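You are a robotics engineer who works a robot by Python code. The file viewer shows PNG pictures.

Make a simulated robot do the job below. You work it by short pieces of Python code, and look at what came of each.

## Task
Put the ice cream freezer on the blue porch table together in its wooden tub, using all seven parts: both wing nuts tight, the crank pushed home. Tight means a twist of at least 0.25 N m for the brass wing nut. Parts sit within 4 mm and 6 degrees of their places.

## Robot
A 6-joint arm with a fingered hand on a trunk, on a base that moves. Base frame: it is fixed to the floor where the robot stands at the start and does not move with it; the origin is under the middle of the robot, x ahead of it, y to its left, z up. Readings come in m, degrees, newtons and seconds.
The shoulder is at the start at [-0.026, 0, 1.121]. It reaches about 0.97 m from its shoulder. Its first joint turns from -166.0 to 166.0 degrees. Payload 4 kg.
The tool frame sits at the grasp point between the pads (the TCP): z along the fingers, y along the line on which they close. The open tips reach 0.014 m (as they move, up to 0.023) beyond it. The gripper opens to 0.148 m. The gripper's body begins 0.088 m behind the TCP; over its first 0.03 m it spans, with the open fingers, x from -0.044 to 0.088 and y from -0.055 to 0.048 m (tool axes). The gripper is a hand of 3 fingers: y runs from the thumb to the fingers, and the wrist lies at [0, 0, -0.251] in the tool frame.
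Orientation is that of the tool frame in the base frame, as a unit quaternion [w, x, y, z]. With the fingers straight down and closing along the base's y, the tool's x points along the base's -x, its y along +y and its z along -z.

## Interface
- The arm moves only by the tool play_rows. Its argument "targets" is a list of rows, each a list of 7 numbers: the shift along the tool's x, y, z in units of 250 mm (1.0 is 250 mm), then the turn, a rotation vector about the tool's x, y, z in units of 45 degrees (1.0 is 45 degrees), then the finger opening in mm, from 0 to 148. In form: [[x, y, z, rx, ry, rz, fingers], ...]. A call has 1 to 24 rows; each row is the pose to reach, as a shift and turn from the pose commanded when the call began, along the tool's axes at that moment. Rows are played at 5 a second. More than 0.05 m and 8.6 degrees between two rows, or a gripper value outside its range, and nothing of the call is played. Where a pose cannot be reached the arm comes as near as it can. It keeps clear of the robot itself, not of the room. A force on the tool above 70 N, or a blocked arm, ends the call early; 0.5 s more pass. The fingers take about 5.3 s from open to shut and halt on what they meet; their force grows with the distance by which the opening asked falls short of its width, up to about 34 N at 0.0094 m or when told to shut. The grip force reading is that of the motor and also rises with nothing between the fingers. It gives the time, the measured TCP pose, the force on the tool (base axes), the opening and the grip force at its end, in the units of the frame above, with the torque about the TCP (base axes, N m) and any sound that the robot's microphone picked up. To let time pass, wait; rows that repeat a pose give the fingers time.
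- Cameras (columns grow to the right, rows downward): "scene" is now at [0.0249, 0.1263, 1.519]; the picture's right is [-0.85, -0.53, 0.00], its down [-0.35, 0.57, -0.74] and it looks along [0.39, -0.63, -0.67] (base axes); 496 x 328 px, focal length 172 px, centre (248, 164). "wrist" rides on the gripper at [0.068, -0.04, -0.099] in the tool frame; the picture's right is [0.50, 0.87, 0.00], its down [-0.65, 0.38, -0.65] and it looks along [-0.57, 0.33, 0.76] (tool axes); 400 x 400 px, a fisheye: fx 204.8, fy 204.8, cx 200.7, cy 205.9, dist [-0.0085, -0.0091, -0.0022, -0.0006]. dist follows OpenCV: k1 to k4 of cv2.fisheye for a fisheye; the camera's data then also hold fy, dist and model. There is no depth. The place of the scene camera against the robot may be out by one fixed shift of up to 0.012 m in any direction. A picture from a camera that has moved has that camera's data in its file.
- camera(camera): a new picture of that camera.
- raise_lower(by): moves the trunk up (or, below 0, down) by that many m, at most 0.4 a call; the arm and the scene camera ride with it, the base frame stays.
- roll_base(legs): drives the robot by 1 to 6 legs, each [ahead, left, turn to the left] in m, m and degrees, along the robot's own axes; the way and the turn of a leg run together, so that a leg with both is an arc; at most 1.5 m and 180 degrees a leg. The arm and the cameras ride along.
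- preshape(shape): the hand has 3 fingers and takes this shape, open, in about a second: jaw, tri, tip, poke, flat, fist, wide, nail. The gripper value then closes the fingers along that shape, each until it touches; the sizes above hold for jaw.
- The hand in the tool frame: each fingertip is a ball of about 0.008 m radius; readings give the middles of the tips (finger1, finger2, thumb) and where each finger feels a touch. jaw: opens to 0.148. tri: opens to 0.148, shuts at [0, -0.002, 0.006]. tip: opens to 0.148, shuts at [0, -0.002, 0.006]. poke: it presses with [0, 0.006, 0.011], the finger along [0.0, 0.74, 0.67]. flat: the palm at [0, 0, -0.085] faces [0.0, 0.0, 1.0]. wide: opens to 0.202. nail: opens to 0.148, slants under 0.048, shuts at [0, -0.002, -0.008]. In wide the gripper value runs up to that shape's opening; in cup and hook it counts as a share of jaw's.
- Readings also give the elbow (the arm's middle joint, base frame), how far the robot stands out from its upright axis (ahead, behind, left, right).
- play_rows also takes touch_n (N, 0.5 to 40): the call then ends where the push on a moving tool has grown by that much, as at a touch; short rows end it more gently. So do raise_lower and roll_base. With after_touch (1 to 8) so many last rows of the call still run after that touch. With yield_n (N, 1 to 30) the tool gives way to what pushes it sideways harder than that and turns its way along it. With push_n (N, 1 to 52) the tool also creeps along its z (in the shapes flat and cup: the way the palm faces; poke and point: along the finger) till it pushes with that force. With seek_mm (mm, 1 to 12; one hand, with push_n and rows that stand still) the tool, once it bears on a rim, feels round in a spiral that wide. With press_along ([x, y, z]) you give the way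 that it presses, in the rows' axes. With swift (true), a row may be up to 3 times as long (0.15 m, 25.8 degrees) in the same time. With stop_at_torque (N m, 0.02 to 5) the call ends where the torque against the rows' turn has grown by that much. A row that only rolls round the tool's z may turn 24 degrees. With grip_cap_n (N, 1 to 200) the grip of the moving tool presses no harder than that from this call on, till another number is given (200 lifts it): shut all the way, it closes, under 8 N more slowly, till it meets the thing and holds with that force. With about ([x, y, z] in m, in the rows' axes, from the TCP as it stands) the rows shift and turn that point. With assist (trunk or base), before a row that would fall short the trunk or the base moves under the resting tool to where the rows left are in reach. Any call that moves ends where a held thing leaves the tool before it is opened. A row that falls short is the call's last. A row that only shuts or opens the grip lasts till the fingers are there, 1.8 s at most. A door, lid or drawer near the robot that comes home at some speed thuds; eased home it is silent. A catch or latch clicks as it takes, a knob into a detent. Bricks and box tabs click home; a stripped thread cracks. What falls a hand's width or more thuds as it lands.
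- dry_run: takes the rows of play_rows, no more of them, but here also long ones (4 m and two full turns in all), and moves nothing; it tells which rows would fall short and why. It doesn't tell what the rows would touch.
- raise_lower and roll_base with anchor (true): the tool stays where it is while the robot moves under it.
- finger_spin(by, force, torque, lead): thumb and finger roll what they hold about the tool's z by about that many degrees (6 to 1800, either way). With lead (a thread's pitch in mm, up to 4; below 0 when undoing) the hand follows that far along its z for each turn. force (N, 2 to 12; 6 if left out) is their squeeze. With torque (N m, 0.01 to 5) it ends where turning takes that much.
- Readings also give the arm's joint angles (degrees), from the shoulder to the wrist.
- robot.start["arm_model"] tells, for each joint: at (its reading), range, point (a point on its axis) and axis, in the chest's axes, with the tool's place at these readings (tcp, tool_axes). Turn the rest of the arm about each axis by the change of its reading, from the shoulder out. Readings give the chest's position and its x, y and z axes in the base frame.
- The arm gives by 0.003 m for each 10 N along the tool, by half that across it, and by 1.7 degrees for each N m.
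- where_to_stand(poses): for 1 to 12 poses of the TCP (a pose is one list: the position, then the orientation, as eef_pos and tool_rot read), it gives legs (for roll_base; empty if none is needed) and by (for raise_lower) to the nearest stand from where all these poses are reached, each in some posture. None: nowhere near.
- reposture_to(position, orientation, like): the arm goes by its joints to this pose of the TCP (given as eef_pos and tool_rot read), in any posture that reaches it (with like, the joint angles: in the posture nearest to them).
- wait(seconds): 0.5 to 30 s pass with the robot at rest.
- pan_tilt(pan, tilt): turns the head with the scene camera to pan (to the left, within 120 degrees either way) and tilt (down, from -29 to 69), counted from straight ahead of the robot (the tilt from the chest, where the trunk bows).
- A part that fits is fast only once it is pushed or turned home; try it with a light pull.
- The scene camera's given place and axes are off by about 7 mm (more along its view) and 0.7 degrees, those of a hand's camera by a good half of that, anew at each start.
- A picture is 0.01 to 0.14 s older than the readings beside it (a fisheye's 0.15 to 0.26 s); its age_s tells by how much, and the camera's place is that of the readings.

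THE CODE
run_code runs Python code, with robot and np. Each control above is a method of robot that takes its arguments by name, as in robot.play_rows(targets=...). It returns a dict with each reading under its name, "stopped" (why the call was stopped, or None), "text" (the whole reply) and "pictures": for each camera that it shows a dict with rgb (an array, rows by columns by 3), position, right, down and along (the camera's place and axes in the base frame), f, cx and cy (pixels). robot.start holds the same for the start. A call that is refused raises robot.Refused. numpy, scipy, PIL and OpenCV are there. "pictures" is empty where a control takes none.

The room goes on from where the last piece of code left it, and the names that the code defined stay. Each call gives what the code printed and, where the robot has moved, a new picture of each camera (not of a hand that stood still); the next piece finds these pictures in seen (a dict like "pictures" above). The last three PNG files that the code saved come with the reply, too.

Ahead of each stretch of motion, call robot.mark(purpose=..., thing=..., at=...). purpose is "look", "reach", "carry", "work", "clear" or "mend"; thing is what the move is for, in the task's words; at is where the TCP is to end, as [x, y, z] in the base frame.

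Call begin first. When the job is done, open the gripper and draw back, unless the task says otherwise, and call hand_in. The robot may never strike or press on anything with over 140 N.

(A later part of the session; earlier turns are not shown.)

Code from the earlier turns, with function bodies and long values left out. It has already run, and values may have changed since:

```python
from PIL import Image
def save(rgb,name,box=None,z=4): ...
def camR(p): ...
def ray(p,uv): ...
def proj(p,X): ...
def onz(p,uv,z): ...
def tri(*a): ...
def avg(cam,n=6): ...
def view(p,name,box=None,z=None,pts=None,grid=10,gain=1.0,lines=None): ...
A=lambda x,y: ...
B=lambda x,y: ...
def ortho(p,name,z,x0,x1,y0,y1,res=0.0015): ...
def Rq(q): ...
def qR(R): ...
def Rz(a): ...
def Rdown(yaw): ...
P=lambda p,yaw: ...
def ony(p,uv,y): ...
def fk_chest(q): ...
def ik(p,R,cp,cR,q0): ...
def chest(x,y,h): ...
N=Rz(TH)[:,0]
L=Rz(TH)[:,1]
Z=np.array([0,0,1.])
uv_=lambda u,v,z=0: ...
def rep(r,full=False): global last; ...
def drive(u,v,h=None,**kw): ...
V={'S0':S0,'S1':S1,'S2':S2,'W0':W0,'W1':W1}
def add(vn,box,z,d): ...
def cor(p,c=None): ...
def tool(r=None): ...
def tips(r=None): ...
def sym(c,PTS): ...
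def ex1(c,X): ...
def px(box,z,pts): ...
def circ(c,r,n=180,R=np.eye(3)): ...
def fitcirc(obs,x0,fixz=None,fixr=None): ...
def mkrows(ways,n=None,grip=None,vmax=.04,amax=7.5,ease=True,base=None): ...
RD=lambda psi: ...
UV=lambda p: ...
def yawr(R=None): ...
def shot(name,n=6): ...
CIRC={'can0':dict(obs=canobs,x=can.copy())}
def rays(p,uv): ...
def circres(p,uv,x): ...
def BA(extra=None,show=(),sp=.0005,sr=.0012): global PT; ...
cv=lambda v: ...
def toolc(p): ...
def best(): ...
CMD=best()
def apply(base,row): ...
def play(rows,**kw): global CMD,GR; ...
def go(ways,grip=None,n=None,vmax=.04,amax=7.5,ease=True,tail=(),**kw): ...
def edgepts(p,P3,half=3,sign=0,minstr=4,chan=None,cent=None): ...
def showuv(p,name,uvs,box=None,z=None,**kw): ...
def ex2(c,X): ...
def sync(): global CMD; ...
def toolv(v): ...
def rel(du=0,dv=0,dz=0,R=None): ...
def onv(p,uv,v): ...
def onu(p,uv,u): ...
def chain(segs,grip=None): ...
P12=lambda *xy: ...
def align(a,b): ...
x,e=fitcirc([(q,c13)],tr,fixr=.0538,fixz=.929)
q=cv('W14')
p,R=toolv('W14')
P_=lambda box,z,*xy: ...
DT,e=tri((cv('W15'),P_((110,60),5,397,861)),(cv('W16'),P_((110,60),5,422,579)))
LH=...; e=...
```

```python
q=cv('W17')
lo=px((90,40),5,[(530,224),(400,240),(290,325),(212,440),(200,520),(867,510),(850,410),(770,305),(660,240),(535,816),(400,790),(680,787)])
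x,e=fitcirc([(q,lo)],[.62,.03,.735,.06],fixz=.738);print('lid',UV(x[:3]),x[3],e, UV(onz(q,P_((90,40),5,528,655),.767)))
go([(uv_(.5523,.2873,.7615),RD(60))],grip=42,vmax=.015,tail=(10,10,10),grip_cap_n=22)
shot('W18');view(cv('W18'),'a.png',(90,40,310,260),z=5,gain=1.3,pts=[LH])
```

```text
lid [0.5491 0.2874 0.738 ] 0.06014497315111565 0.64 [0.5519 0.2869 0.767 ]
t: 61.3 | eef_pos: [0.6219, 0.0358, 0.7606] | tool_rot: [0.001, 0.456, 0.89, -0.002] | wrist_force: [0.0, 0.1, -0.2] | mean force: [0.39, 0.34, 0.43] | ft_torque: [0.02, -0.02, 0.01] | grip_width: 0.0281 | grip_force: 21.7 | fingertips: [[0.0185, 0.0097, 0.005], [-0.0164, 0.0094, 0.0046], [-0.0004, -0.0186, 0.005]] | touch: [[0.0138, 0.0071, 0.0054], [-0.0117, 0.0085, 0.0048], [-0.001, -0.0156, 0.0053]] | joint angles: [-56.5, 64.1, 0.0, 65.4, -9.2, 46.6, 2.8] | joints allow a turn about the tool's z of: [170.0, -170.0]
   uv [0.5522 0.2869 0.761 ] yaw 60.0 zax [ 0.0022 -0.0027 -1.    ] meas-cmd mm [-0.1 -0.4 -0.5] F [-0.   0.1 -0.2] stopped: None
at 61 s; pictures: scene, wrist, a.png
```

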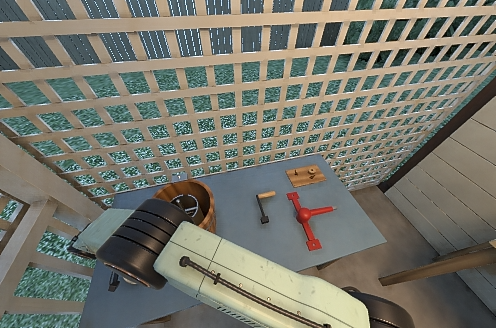

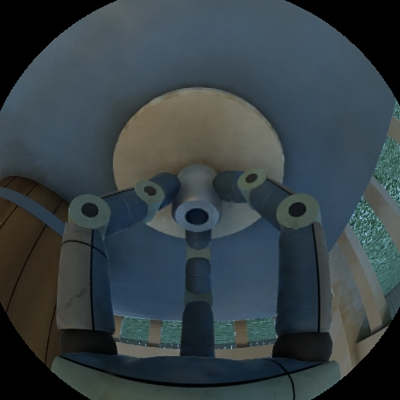

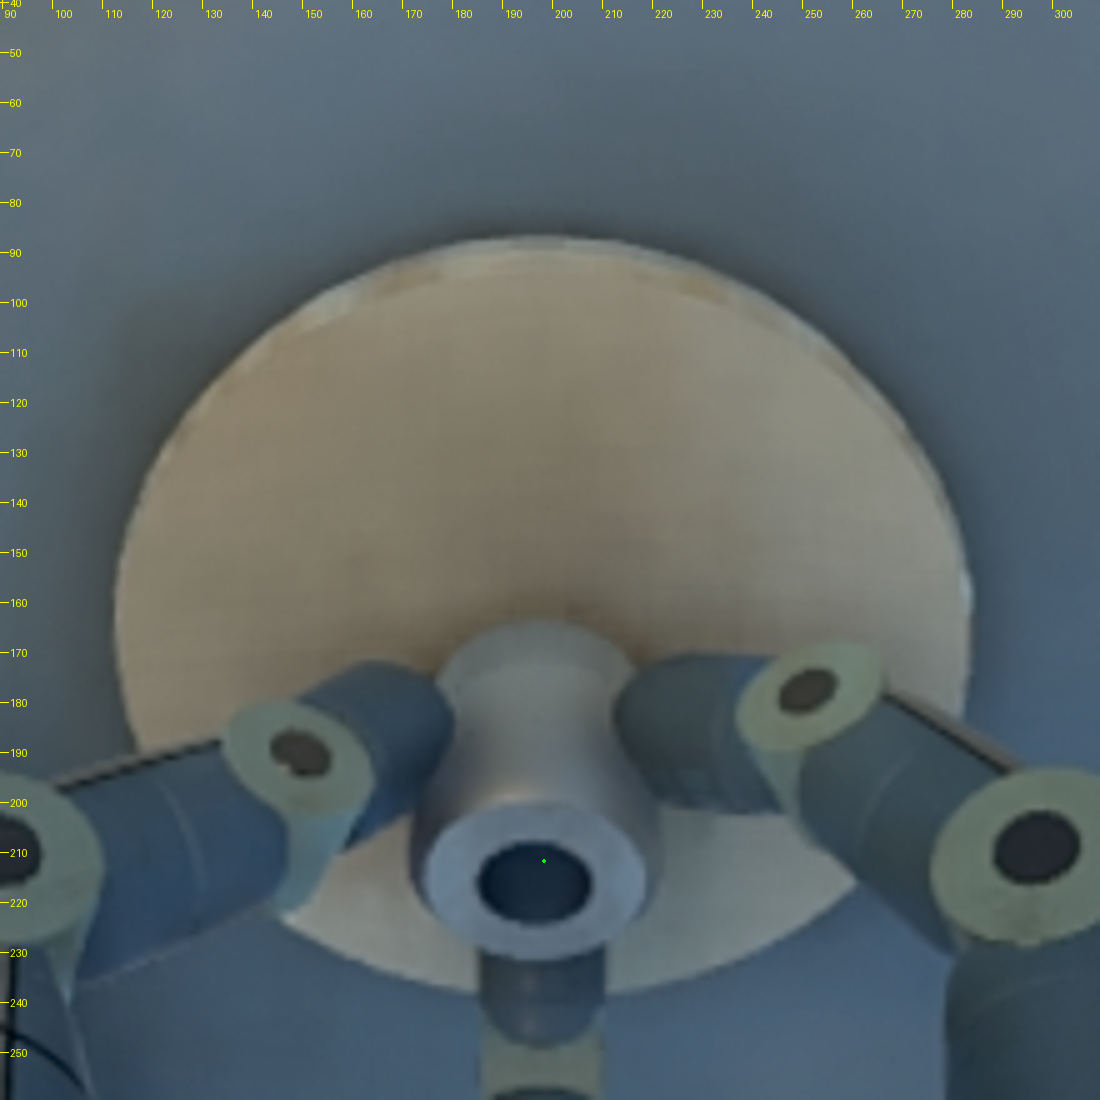

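```python
robot.mark(purpose='carry',thing='lid',at=list(uv_(.6412,.0752,.96)))
go([(uv_(.552,.287,.93),RD(60)),(uv_(.565,.255,1.015),RD(60)),(uv_(.60,.17,1.04),RD(60)),(uv_(.641,.076,1.035),RD(60))])
shot('W19');view(cv('W19'),'a.png',z=3,grid=50,gain=1.3,pts=np.r_[[DT],circ(CIRC['tubrim']['x'][:3],.1043,40)]);view(cv('W19'),'b.png',(90,40,310,260),z=5,gain=1.3)
```

```text
t: 64.6 | eef_pos: [0.6158, -0.1948, 1.0343] | tool_rot: [0.001, 0.456, 0.89, 0.0] | wrist_force: [0.0, 0.9, -1.0] | ft_torque: [-0.02, -0.03, 0.02] | grip_width: 0.0281 | grip_force: 21.8 | fingertips: [[0.0168, 0.0098, 0.0048], [-0.0164, 0.0094, 0.0046], [-0.0004, -0.0186, 0.005]] | touch: [[0.0121, 0.0078, 0.0044], [-0.0118, 0.0089, 0.0047], [-0.0009, -0.0147, 0.0049]] | joint angles: [-38.7, 24.2, 0.0, 89.2, -5.7, 60.5, -18.6] | joints allow a turn about the tool's z of: [190.0, -150.0]
   uv [0.6419 0.0748 1.0352] yaw 59.9 zax [ 0.0009  0.0006 -1.    ] meas-cmd mm [ 0.9 -1.2  0.2] F [-0.4  0.8 -1. ] stopped: None
at 65 s; pictures: scene, wrist, a.png, b.png
```

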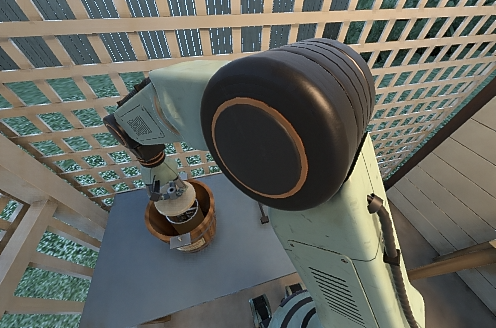

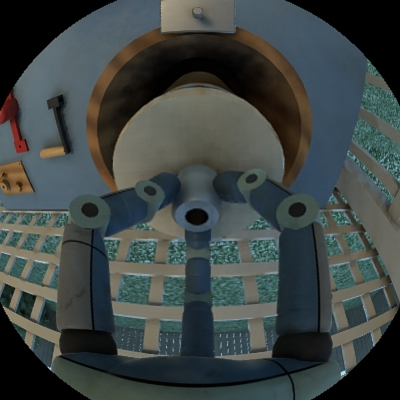

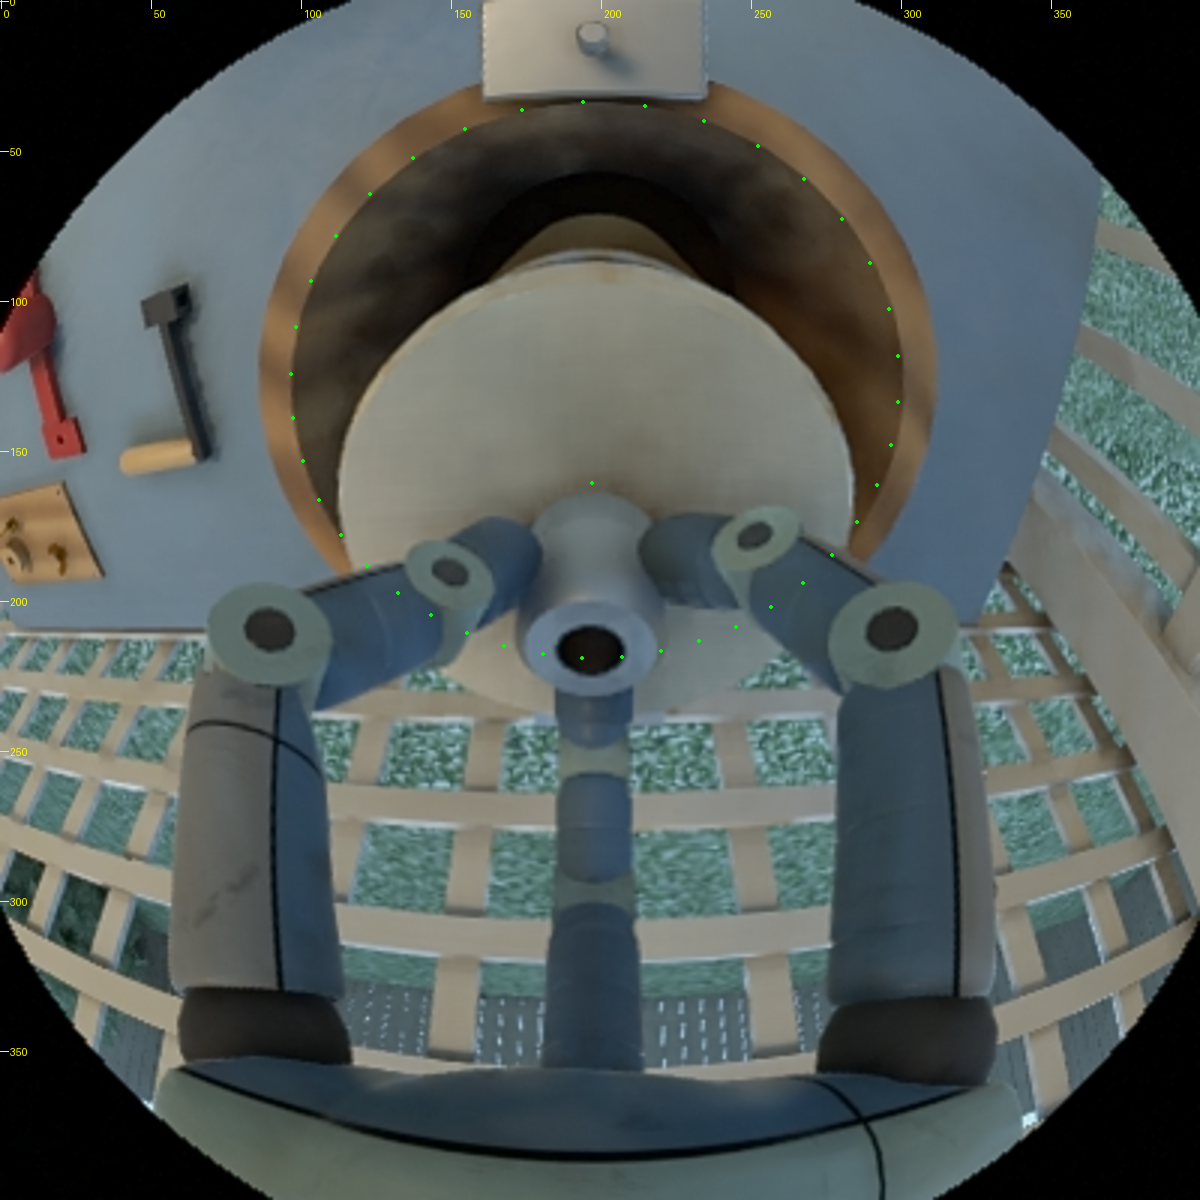

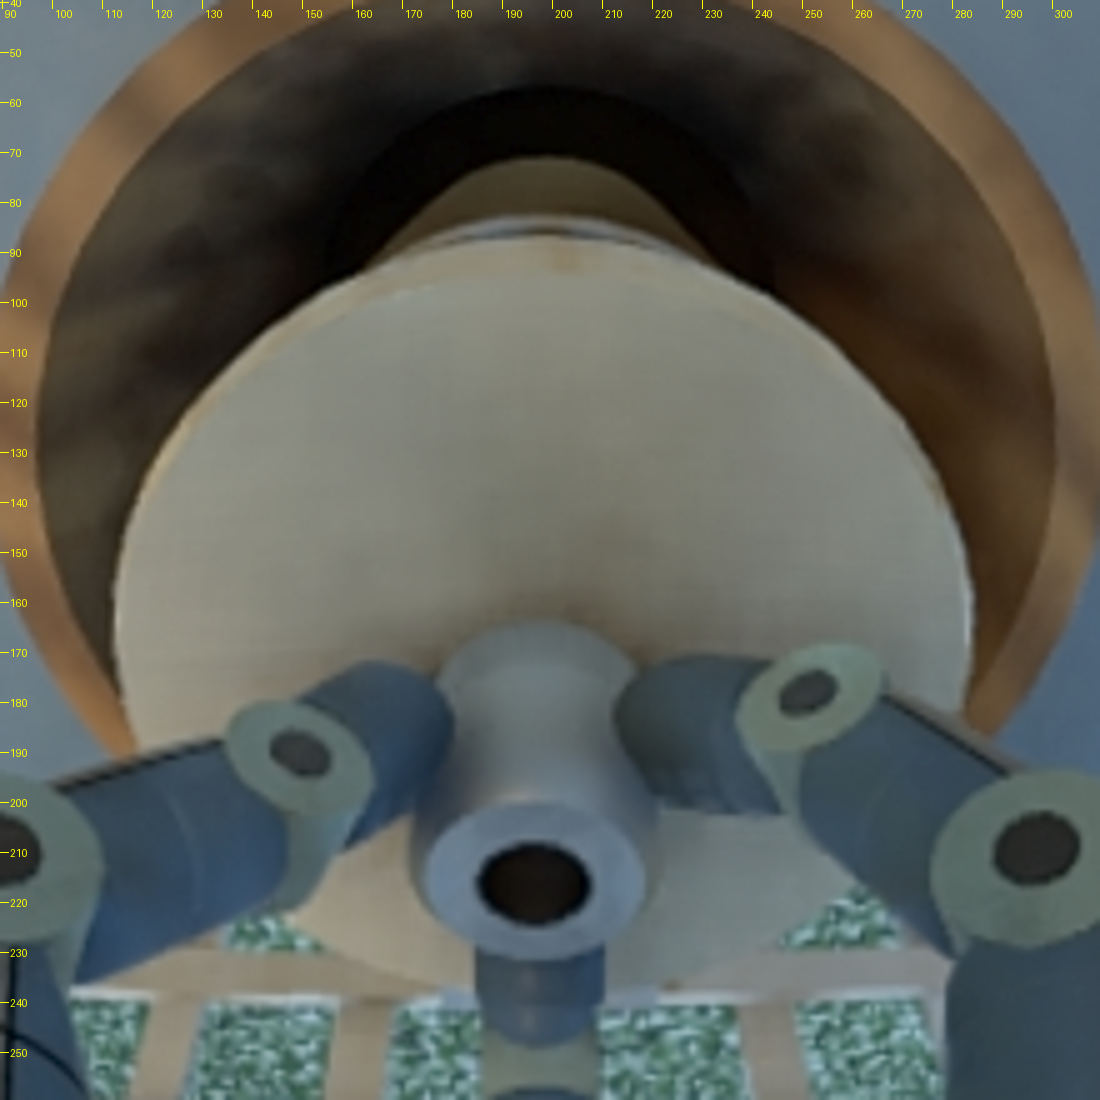

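```python
tr=CIRC['tubrim']['x']
def tubfit(v,vmax=165,vmin=36):
    q=cv(v);e_=edgepts(q,circ(tr[:3],tr[3],90),half=4,sign=1,minstr=2);e_=e_[(e_[:,1]<vmax)&(e_[:,1]>vmin)]
    x,e=fitcirc([(q,e_)],tr,fixr=tr[3],fixz=.946);return UV(x[:3]),e
for v in ['W15','W16','W19']: print(v,tubfit(v),UV(toolv(v)[0]))
print('dasher W15',UV(onz(cv('W15'),P_((110,60),5,397,861),.981)),'W16',UV(onz(cv('W16'),P_((110,60),5,422,579),.981)))
l19=px((90,40),5,[(545,272),(420,287),(300,335),(170,470),(116,620),(135,740),(680,290),(800,350),(930,490),(972,620),(290,922),(400,973),(680,982),(800,930)])
l17=px((90,40),5,[(530,226),(400,246),(290,328),(212,445),(200,520),(865,510),(845,410),(765,310),(660,246),(535,816),(400,790),(680,787)])
x,e=fitcirc([(cv('W18'),l19),(cv('W17'),l17)],[.62,.03,.738,.06]);print('lid on table',UV(x[:3]),x[3],e)
for r_ in (.058,.059,.060):
    x,e=fitcirc([(cv('W19'),l19)],[.615,-.195,1.01,.06],fixr=r_);print('lid',r_,UV(x[:3]),e)
```

```text
W15 (array([0.642 , 0.0758, 0.946 ]), 0.39) [0.6411 0.0773 0.9595]
W16 (array([0.6403, 0.077 , 0.946 ]), 0.39) [0.6398 0.0778 1.0178]
W19 (array([0.6406, 0.0761, 0.946 ]), 0.24) [0.6424 0.0748 1.0362]
dasher W15 [0.6413 0.0741 0.981 ] W16 [0.642  0.0755 0.981 ]
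lid on table [0.5452 0.2873 0.7471] 0.056427810094679676 0.54
lid 0.058 [0.6378 0.076  1.0188] 0.56
lid 0.059 [0.6391 0.076  1.0169] 0.56
lid 0.06 [0.6405 0.076  1.015 ] 0.56
at 65 s; pictures: none, as the robot has not moved
```

```python
go([rel(-.0006,-.0008,-.005),rel(-.0006,-.0008,-.088)],n=20,ease=False,touch_n=4)
shot('W20');view(cv('W20'),'b.png',(90,40,310,260),z=5,gain=1.3,pts=[DT]);print(tubfit('W20'))
```

```text
t: 69.1 | eef_pos: [0.6165, -0.1922, 0.9566] | tool_rot: [0.001, 0.456, 0.89, -0.002] | wrist_force: [-0.2, 0.0, 0.1] | ft_torque: [0.02, 0.04, -0.01] | grip_width: 0.0288 | grip_force: 21.5 | fingertips: [[0.0174, 0.0093, 0.0056], [-0.0164, 0.0094, 0.0046], [0.0, -0.0198, 0.0039]] | touch: [[0.0142, 0.0057, 0.0053], [-0.0121, 0.0077, 0.0057], [-0.0003, -0.0149, 0.0046]] | joint angles: [-38.0, 30.1, 0.0, 93.7, -6.4, 50.2, -17.9] | joints allow a turn about the tool's z of: [190.0, -150.0] | stopped in row 20: the force on the tool changed by as much as was asked; the commanded pose now lies on the row's line, as far along as the tool got
   uv [0.6413 0.076  0.956 ] yaw 60.0 zax [ 0.0023 -0.0027 -1.    ] meas-cmd mm [0. 0. 0.] F [-0.2 -0.1  0.1] stopped: stopped in row 20: the force on the tool changed by as much as was asked; the commanded pose now lies on the row's line, as far along as the tool got
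(array([0.6406, 0.0757, 0.946 ]), 0.22)
at 69 s; pictures: scene, wrist, b.png
```

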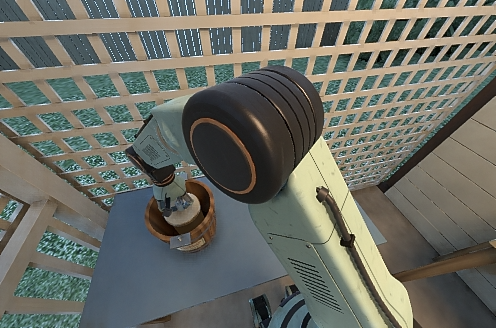

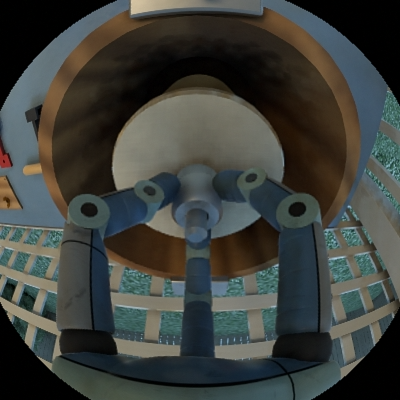

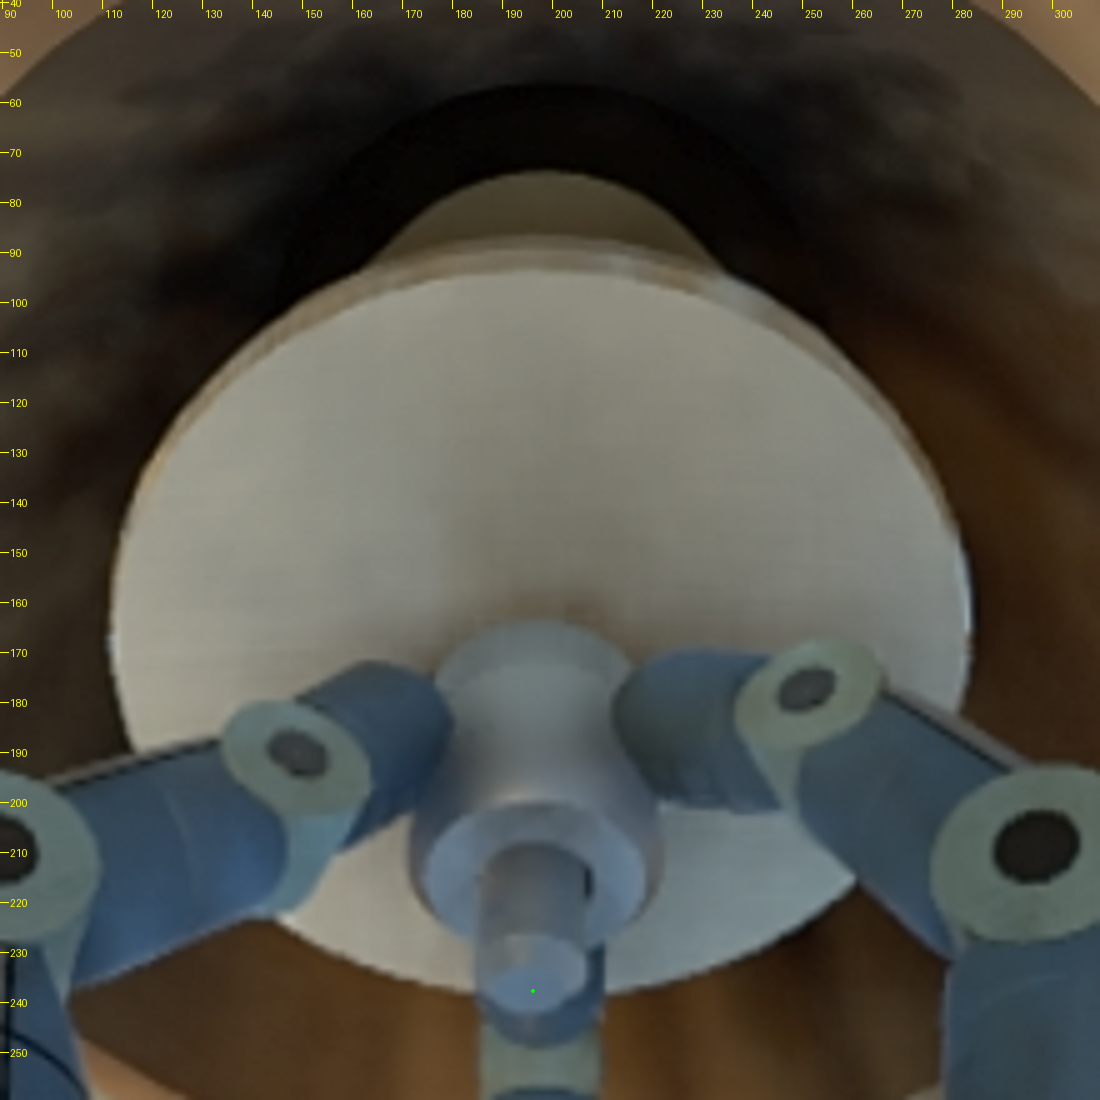

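```python
robot.mark(purpose='work',thing='lid',at=list(CMD[0]))
play([[0,0,0,0,0,0,10]]*3,push_n=8)
robot.mark(purpose='clear',thing='lid',at=list(uv_(.641,.076,1.02)))
play(chain([([rel()],dict(n=1,grip=56)),([(uv_(.641,.076,1.02),RD(60))],dict(vmax=.025,grip=66))]))
shot('W21');view(cv('W21'),'b.png',(90,40,310,260),z=5,gain=1.3,pts=[DT]);print(tubfit('W21'))
```

```text
t: 69.9 | eef_pos: [0.6156, -0.1928, 0.9549] | tool_rot: [0.002, 0.456, 0.89, -0.001] | wrist_force: [-0.4, -0.4, 7.0] | mean force: [-0.52, 0.07, 4.49] | ft_torque: [0.0, 0.04, 0.04] | grip_width: 0.0288 | grip_force: 22.1 | fingertips: [[0.0174, 0.0093, 0.0056], [-0.0164, 0.0094, 0.0046], [0.0, -0.0198, 0.0039]] | touch: [[0.0132, 0.0071, 0.0052], [-0.012, 0.0067, 0.0051], [-0.0005, -0.0148, 0.0045]] | joint angles: [-38.0, 30.2, 0.0, 93.7, -6.4, 50.0, -17.9] | joints allow a turn about the tool's z of: [190.0, -150.0]
   uv [0.6411 0.0759 0.9551] yaw 59.9 zax [ 0.0026 -0.0006 -1.    ] meas-cmd mm [0. 0. 0.] F [-0.2 -0.5  7. ] stopped: None
t: 73.2 | eef_pos: [0.6171, -0.193, 1.0156] | tool_rot: [0.0, 0.452, 0.892, -0.001] | wrist_force: [-0.9, 0.1, 0.5] | ft_torque: [0.0, 0.0, 0.04] | grip_width: 0.0669 | grip_force: 0.1 | fingertips: [[0.0359, 0.02, 0.0057], [-0.035, 0.0211, 0.006], [-0.0007, -0.0413, 0.0062]] | joint angles: [-38.6, 25.5, 0.0, 90.5, -5.9, 58.0, -18.9] | joints allow a turn about the tool's z of: [190.0, -150.0]
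   uv [0.6423 0.0761 1.0165] yaw 60.4 zax [ 0.0005 -0.0017 -1.    ] meas-cmd mm [ 1.3  0.1 -3.5] F [-0.9 -0.3  0.5] stopped: None
(array([0.6398, 0.076 , 0.946 ]), 0.61)
at 73 s; pictures: scene, wrist, b.png
```

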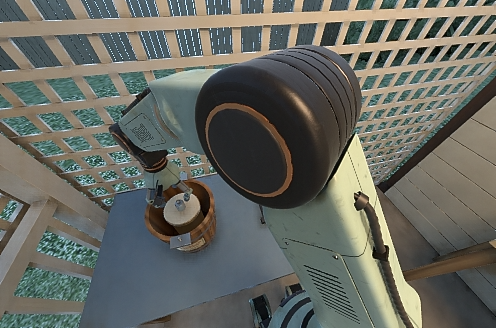

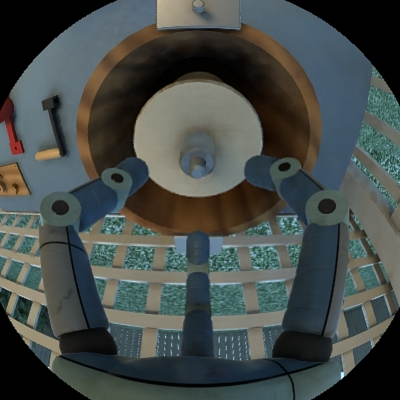

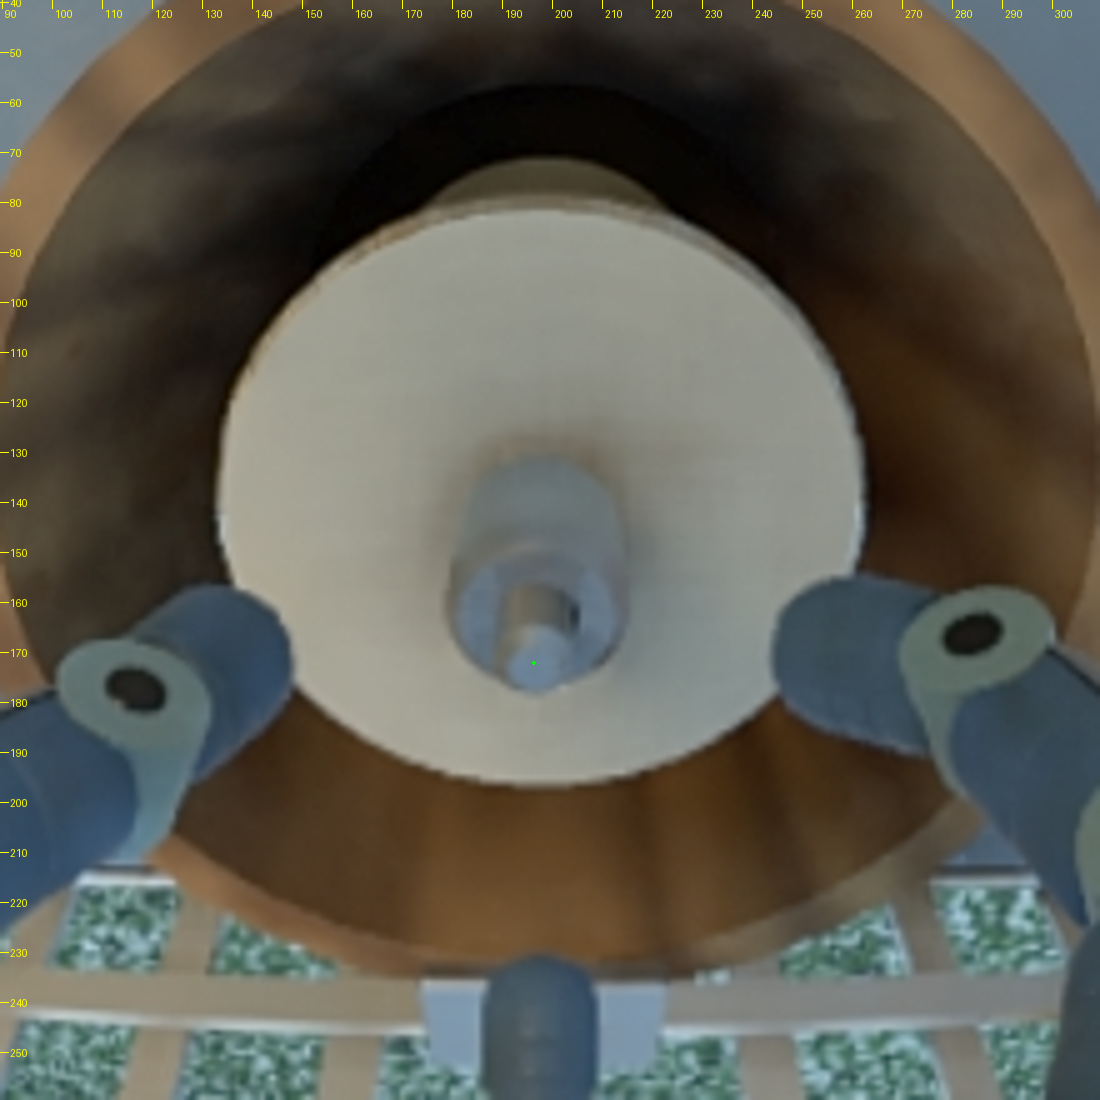

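```python
FC=(PT['fhn']+PT['fhf'])/2;FC[2]=0;d=PT['fhf']-PT['fhn'];fy=np.degrees(np.arctan2(d@L,d@N));print(UV(FC),fy,np.linalg.norm(d))
ex_=d/np.linalg.norm(d);ey_=np.cross(Z,ex_)
TE,e=tri((cv('W1'),P_((80,120),7,318,668)),(cv('W3'),P_((220,70),6,90,1026)),(cv('S1'),P_((180,125),9,640,493)));print('tube end',UV(TE),e,(TE-FC)@ex_,(TE-FC)@ey_)
SE,e=tri((cv('W1'),P_((80,120),7,258,643)),(cv('S0'),P_((220,110),11,712,524)),(cv('S1'),P_((180,125),9,658,472)));print('shaft end',UV(SE),e,(SE-FC)@ex_,(SE-FC)@ey_)
def housing(c,z0,r=.028,h=.05):
    Ls=[circ(c+Z*(z0+zz),r,40) for zz in (.01,h)]+[circ(c+Z*(z0+h+r*np.sin(a)),r*np.cos(a),40) for a in (.5,1.)]
    return Ls
ims=[]
for v in ['W1','W2','W8','W13']:
    q=cv(v);c=proj(q,FC+Z*.76);view(q,'t.png',(c[0]-27,c[1]-27,c[0]+27,c[1]+27),z=10,gain=1.3,lines=housing(FC,.72));ims.append(Image.open('t.png').copy())
def mont(ims,name,cols=2):
    w=max(i.width for i in ims);h=max(i.height for i in ims);M=Image.new('RGB',(w*cols,h*(-(-len(ims)//cols))))
    for k,i in enumerate(ims):M.paste(i,(k%cols*w,k//cols*h))
    M.save(name)
mont(ims,'a.png');view(V['W12'],'b.png',(0,40,110,180),z=8,gain=1.3)
```

```text
[ 0.5642 -0.4189  0.    ] -3.5616683488301493 0.24386309303512185
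tube end [ 0.5538 -0.5528  0.7714] [0.0017, 0.001, 0.0025] -0.0017294524248178756 -0.13420451164553918
shaft end [ 0.5557 -0.5807  0.7688] [0.001, 0.0012, 0.0006] 0.0018496908067559758 -0.16197447065059117
at 73 s; pictures: t.png, a.png, b.png
```

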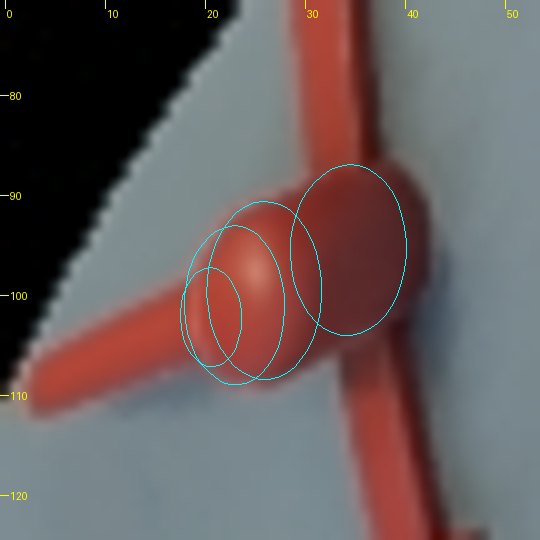

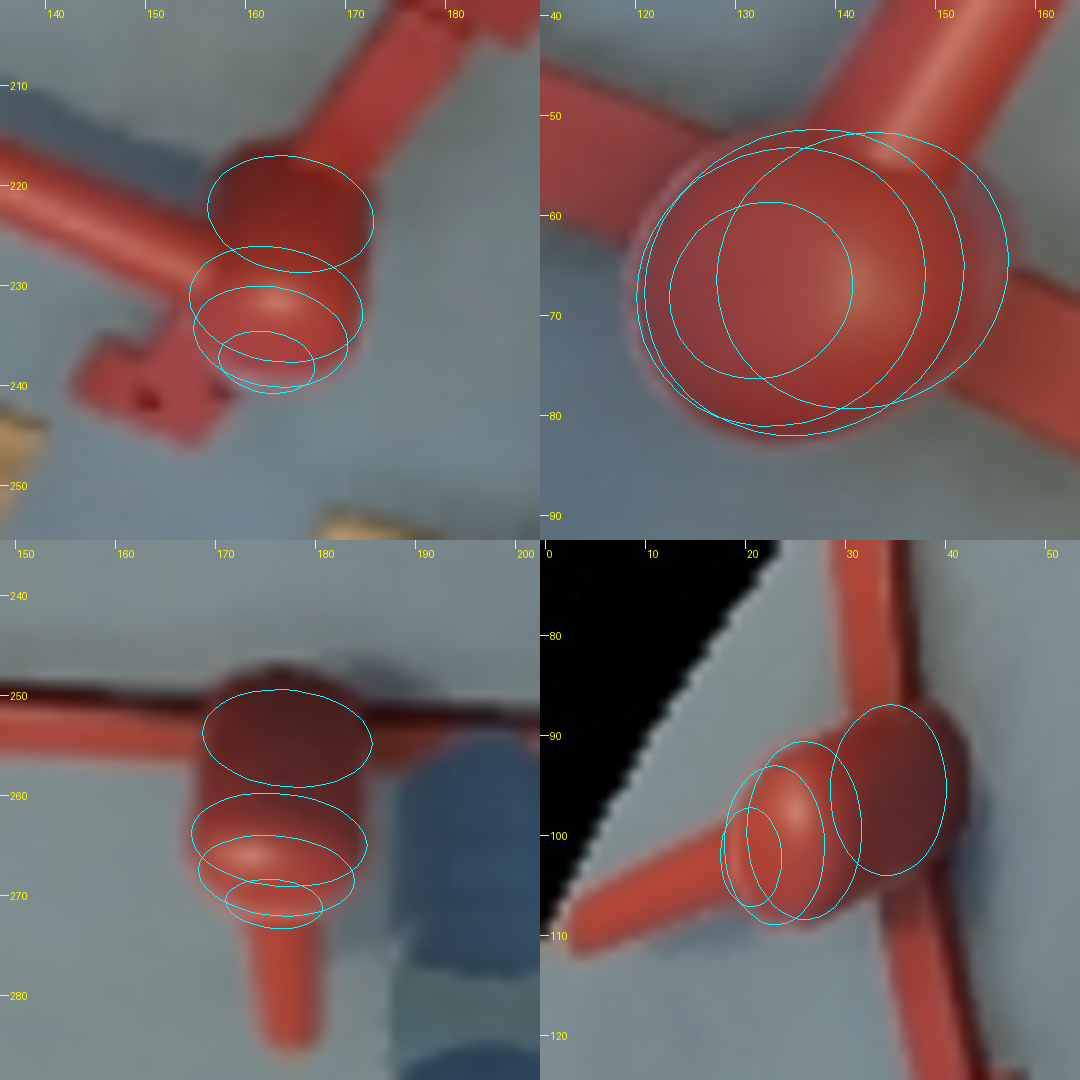

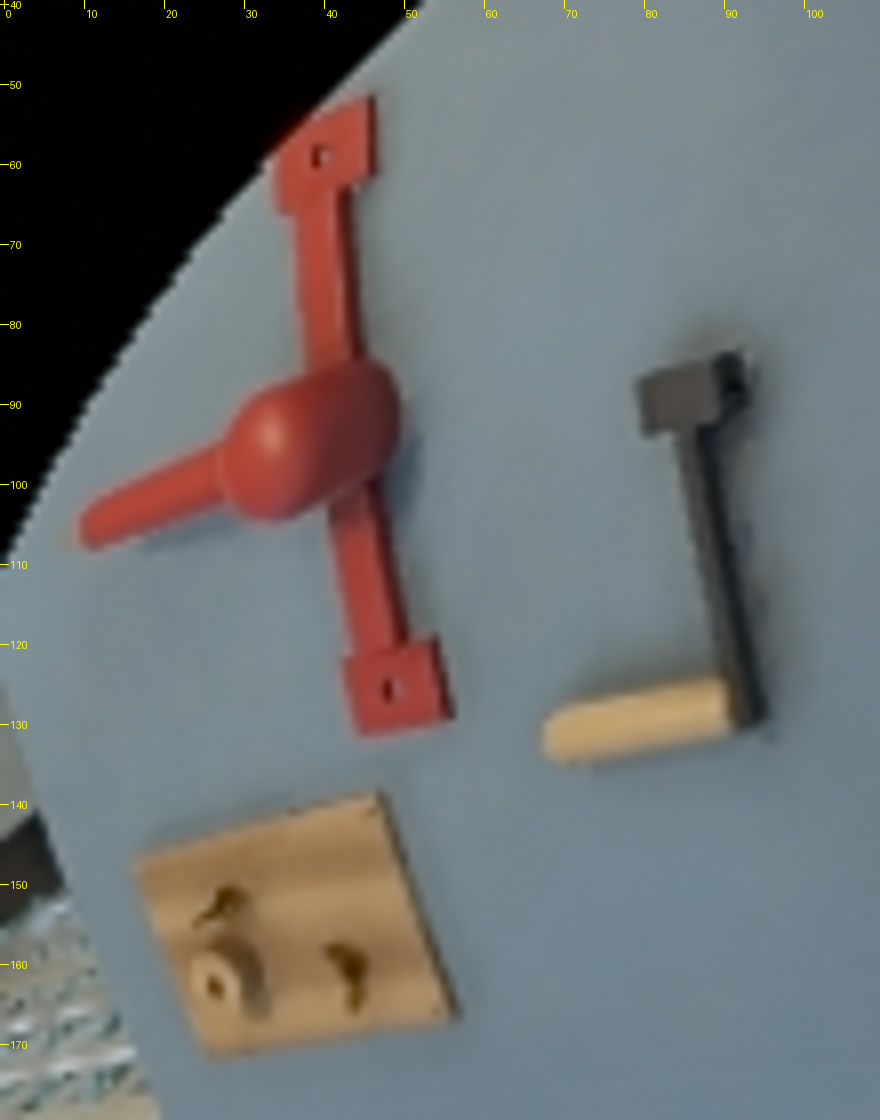

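```python
robot.mark(purpose='reach',thing='gear frame',at=list(FC+Z*.761))
sync()
w=[(uv_(.61,-.12,1.015),RD(47)),(uv_(.58,-.31,.95),RD(33)),(FC+Z*.87+L*.012,RD(26.5)),(FC+Z*.825,RD(26.5))]
print(robot.dry_run(targets=mkrows(w+[(FC+Z*.761,RD(26.5))],base=CMD))['text'])
go(w,grip=84)
shot('W22');view(cv('W22'),'a.png',z=3,grid=50,gain=1.3,pts=[PT[k] for k in('fhn','fhf','pL','pR','qL','qR')],lines=housing(FC,.72,.03,.046))
```

```text
every row is in reach
fingertips at the last pose, as now bent (base frame): [[0.359, -0.575, 0.754], [0.362, -0.646, 0.754], [0.299, -0.613, 0.754]]
t: 77.1 | eef_pos: [0.3413, -0.6122, 0.8252] | tool_rot: [-0.001, 0.694, 0.72, 0.0] | wrist_force: [0.0, -0.2, 0.1] | ft_torque: [-0.02, -0.03, 0.0] | grip_width: 0.084 | grip_force: 0.0 | fingertips: [[0.0431, 0.025, 0.0055], [-0.0429, 0.0247, 0.0065], [-0.0002, -0.0499, 0.0057]] | joint angles: [25.3, 30.2, 0.0, 126.2, 11.3, 17.0, -62.1] | joints allow a turn about the tool's z of: [230.0, -110.0]
   uv [ 0.5626 -0.419   0.825 ] yaw 26.3 zax [-0.0034  0.0007 -1.    ] meas-cmd mm [-1.6 -0.1 -0. ] F [ 0.1 -0.2  0.1] stopped: None
at 77 s; pictures: scene, wrist, a.png
```

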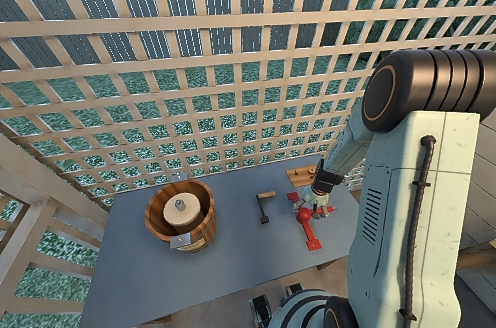

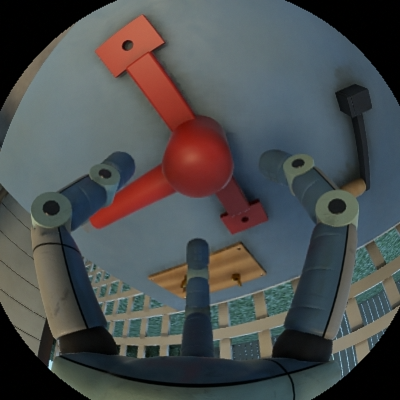

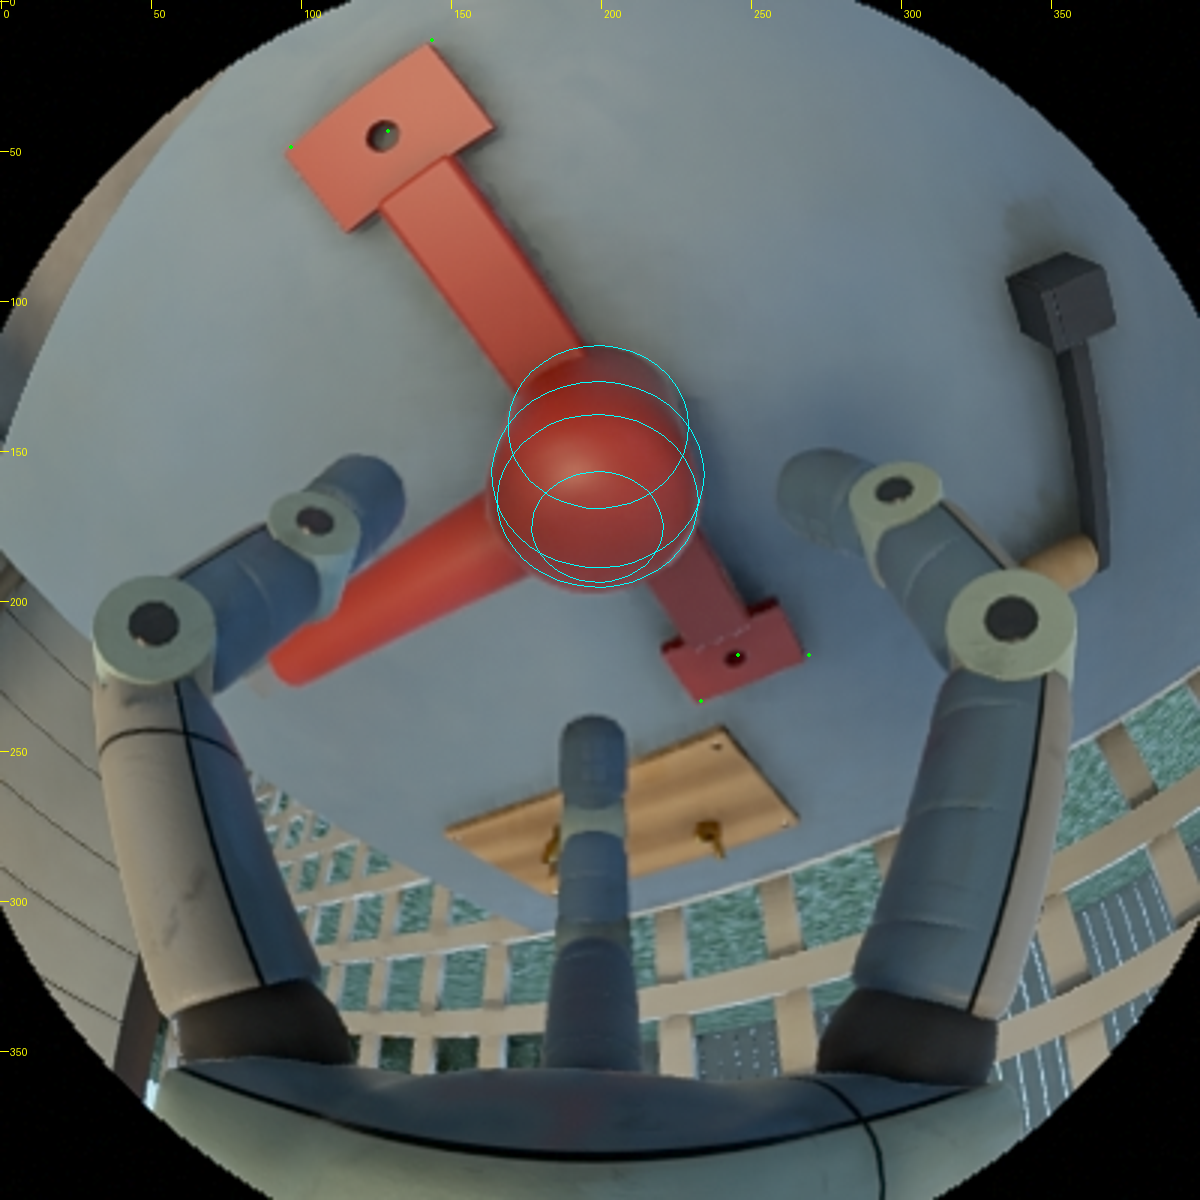

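```python
q=cv('W22');a=onz(q,P_((0,0),3,383,136),.7285);b=onz(q,P_((0,0),3,735,658),.7285);print(UV(a),UV(b),UV((a+b)/2),np.linalg.norm(a-b),UV(toolv('W22')[0]))
off=(a+b)/2-toolv('W22')[0];off[2]=0
go([(CMD[0]+off-Z*.02,CMD[1]),(CMD[0]+off-Z*.064,CMD[1])],grip=78,vmax=.016,tail=(30,30,30),grip_cap_n=200)
shot('W23');view(cv('W23'),'a.png',z=3,grid=50,gain=1.3,pts=[a,b])
```

```text
[ 0.443  -0.4132  0.7285] [ 0.6861 -0.4284  0.7285] [ 0.5645 -0.4208  0.7285] 0.24350976088759904 [ 0.563  -0.4196  0.8247]
t: 80.2 | eef_pos: [0.3401, -0.6123, 0.7602] | tool_rot: [-0.001, 0.693, 0.721, -0.002] | wrist_force: [-2.9, 1.0, -0.5] | mean force: [-1.76, 0.23, 0.2] | ft_torque: [-0.03, -0.02, 0.0] | grip_width: 0.0507 | grip_force: 33.8 | fingertips: [[0.0278, 0.0162, 0.0062], [-0.0297, 0.0171, 0.0044], [-0.0004, -0.031, 0.0045]] | touch: [[0.0253, 0.0153, 0.006], [-0.026, 0.0151, 0.0062], [0.0, -0.0274, 0.0063]] | joint angles: [24.9, 40.2, 0.0, 123.9, 19.5, 9.4, -70.2] | joints allow a turn about the tool's z of: [240.0, -100.0]
   uv [ 0.5613 -0.4199  0.7601] yaw 26.4 zax [-0.0031 -0.0032 -1.    ] meas-cmd mm [-4.5  0.2 -0.9] F [-3.1 -0.3 -0.5] stopped: None
at 80 s; pictures: scene, wrist, a.png
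```

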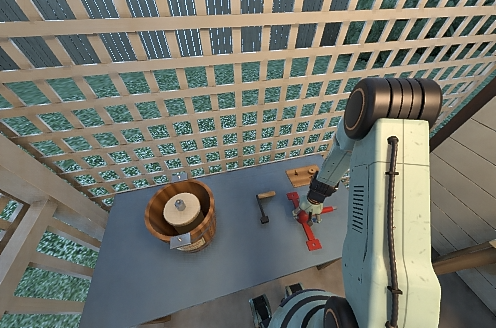

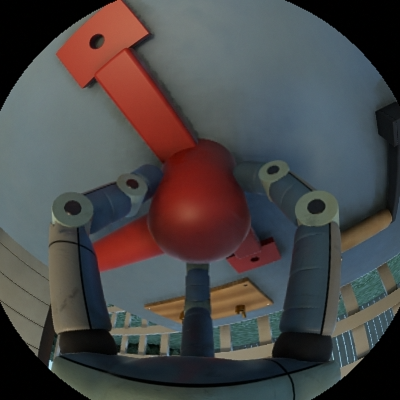

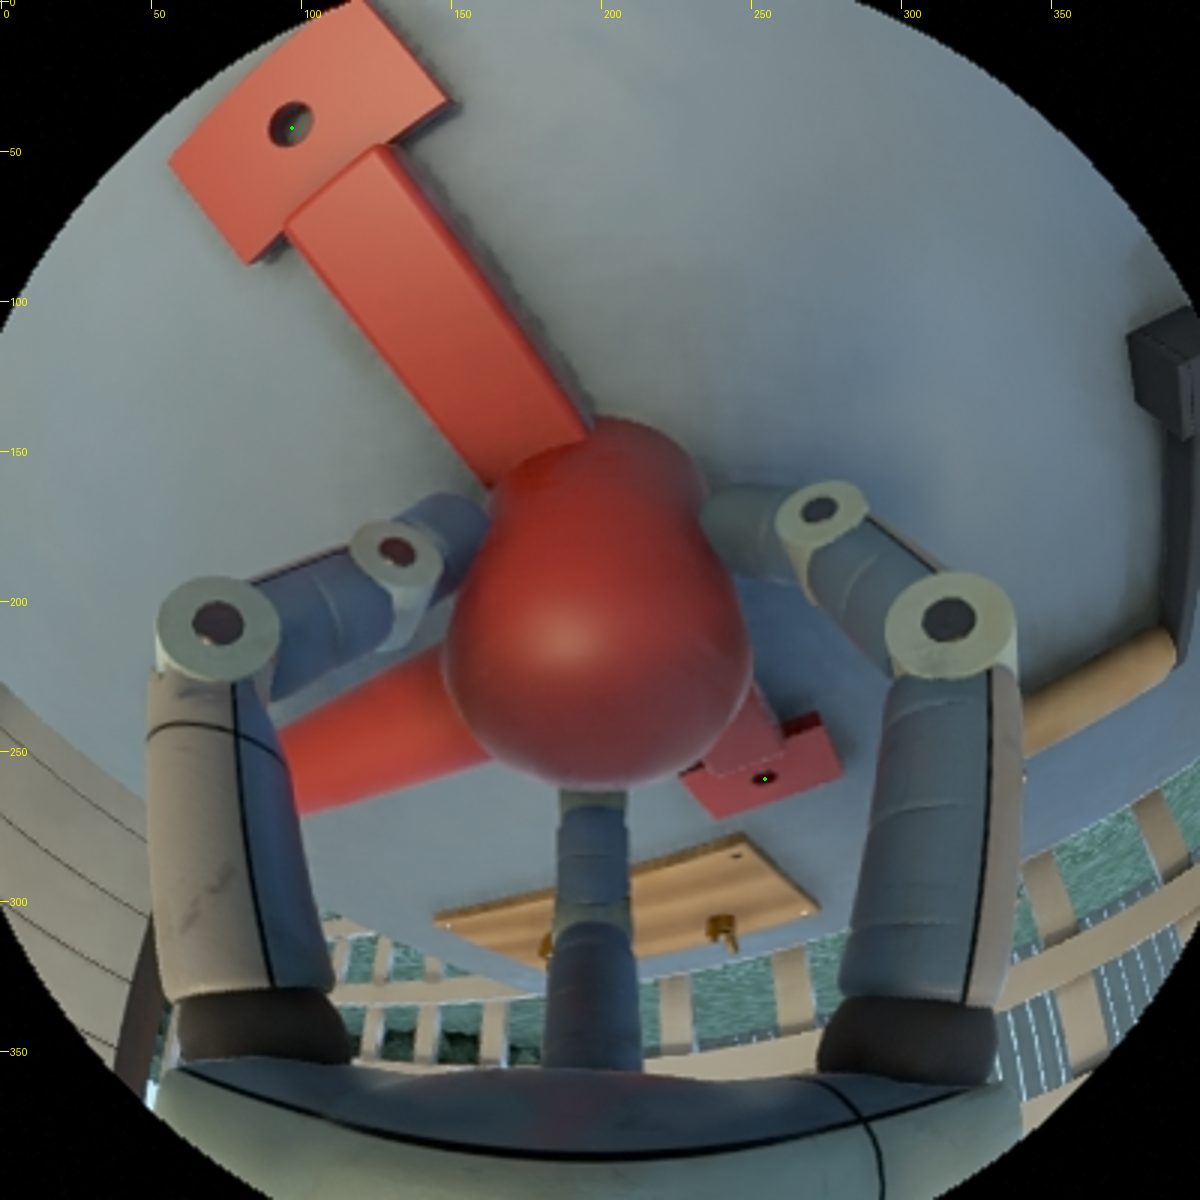

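```python
robot.mark(purpose='carry',thing='gear frame',at=list(uv_(.640,.0755,.992)))
sync()
play(chain([([rel(0,0,.025)],dict(n=2,ease=False)),([(uv_(.575,-.39,.90),RD(27)),(uv_(.60,-.29,1.0),RD(28.5)),(uv_(.625,-.15,1.045),RD(30)),(uv_(.640,.035,1.042),RD(30))],{})]))
shot('W24');view(cv('W24'),'a.png',z=3,grid=50,gain=1.3,pts=[PT[k] for k in('snt','sft','b1','b2','b3','b4','c1','c4')])
```

```text
t: 84.7 | eef_pos: [0.5995, -0.2338, 1.042] | tool_rot: [-0.001, 0.671, 0.741, 0.004] | wrist_force: [-0.9, -1.0, -12.7] | ft_torque: [0.12, -0.08, 0.01] | grip_width: 0.0512 | grip_force: 34.6 | fingertips: [[0.0285, 0.0167, 0.005], [-0.0306, 0.0172, 0.0058], [0.0, -0.0294, 0.0053]] | touch: [[0.0235, 0.0159, 0.0065], [-0.0267, 0.0157, 0.006], [-0.0001, -0.0255, 0.0052]] | joint angles: [-34.6, 19.8, 0.0, 94.6, -4.8, 58.9, 7.0] | joints allow a turn about the tool's z of: [160.0, -180.0]
   uv [0.6428 0.0325 1.0427] yaw 29.9 zax [ 0.0005  0.0077 -1.    ] meas-cmd mm [ 2.8 -2.5  0.7] F [ -0.4  -1.3 -12.7] stopped: None
at 85 s; pictures: scene, wrist, a.png
```

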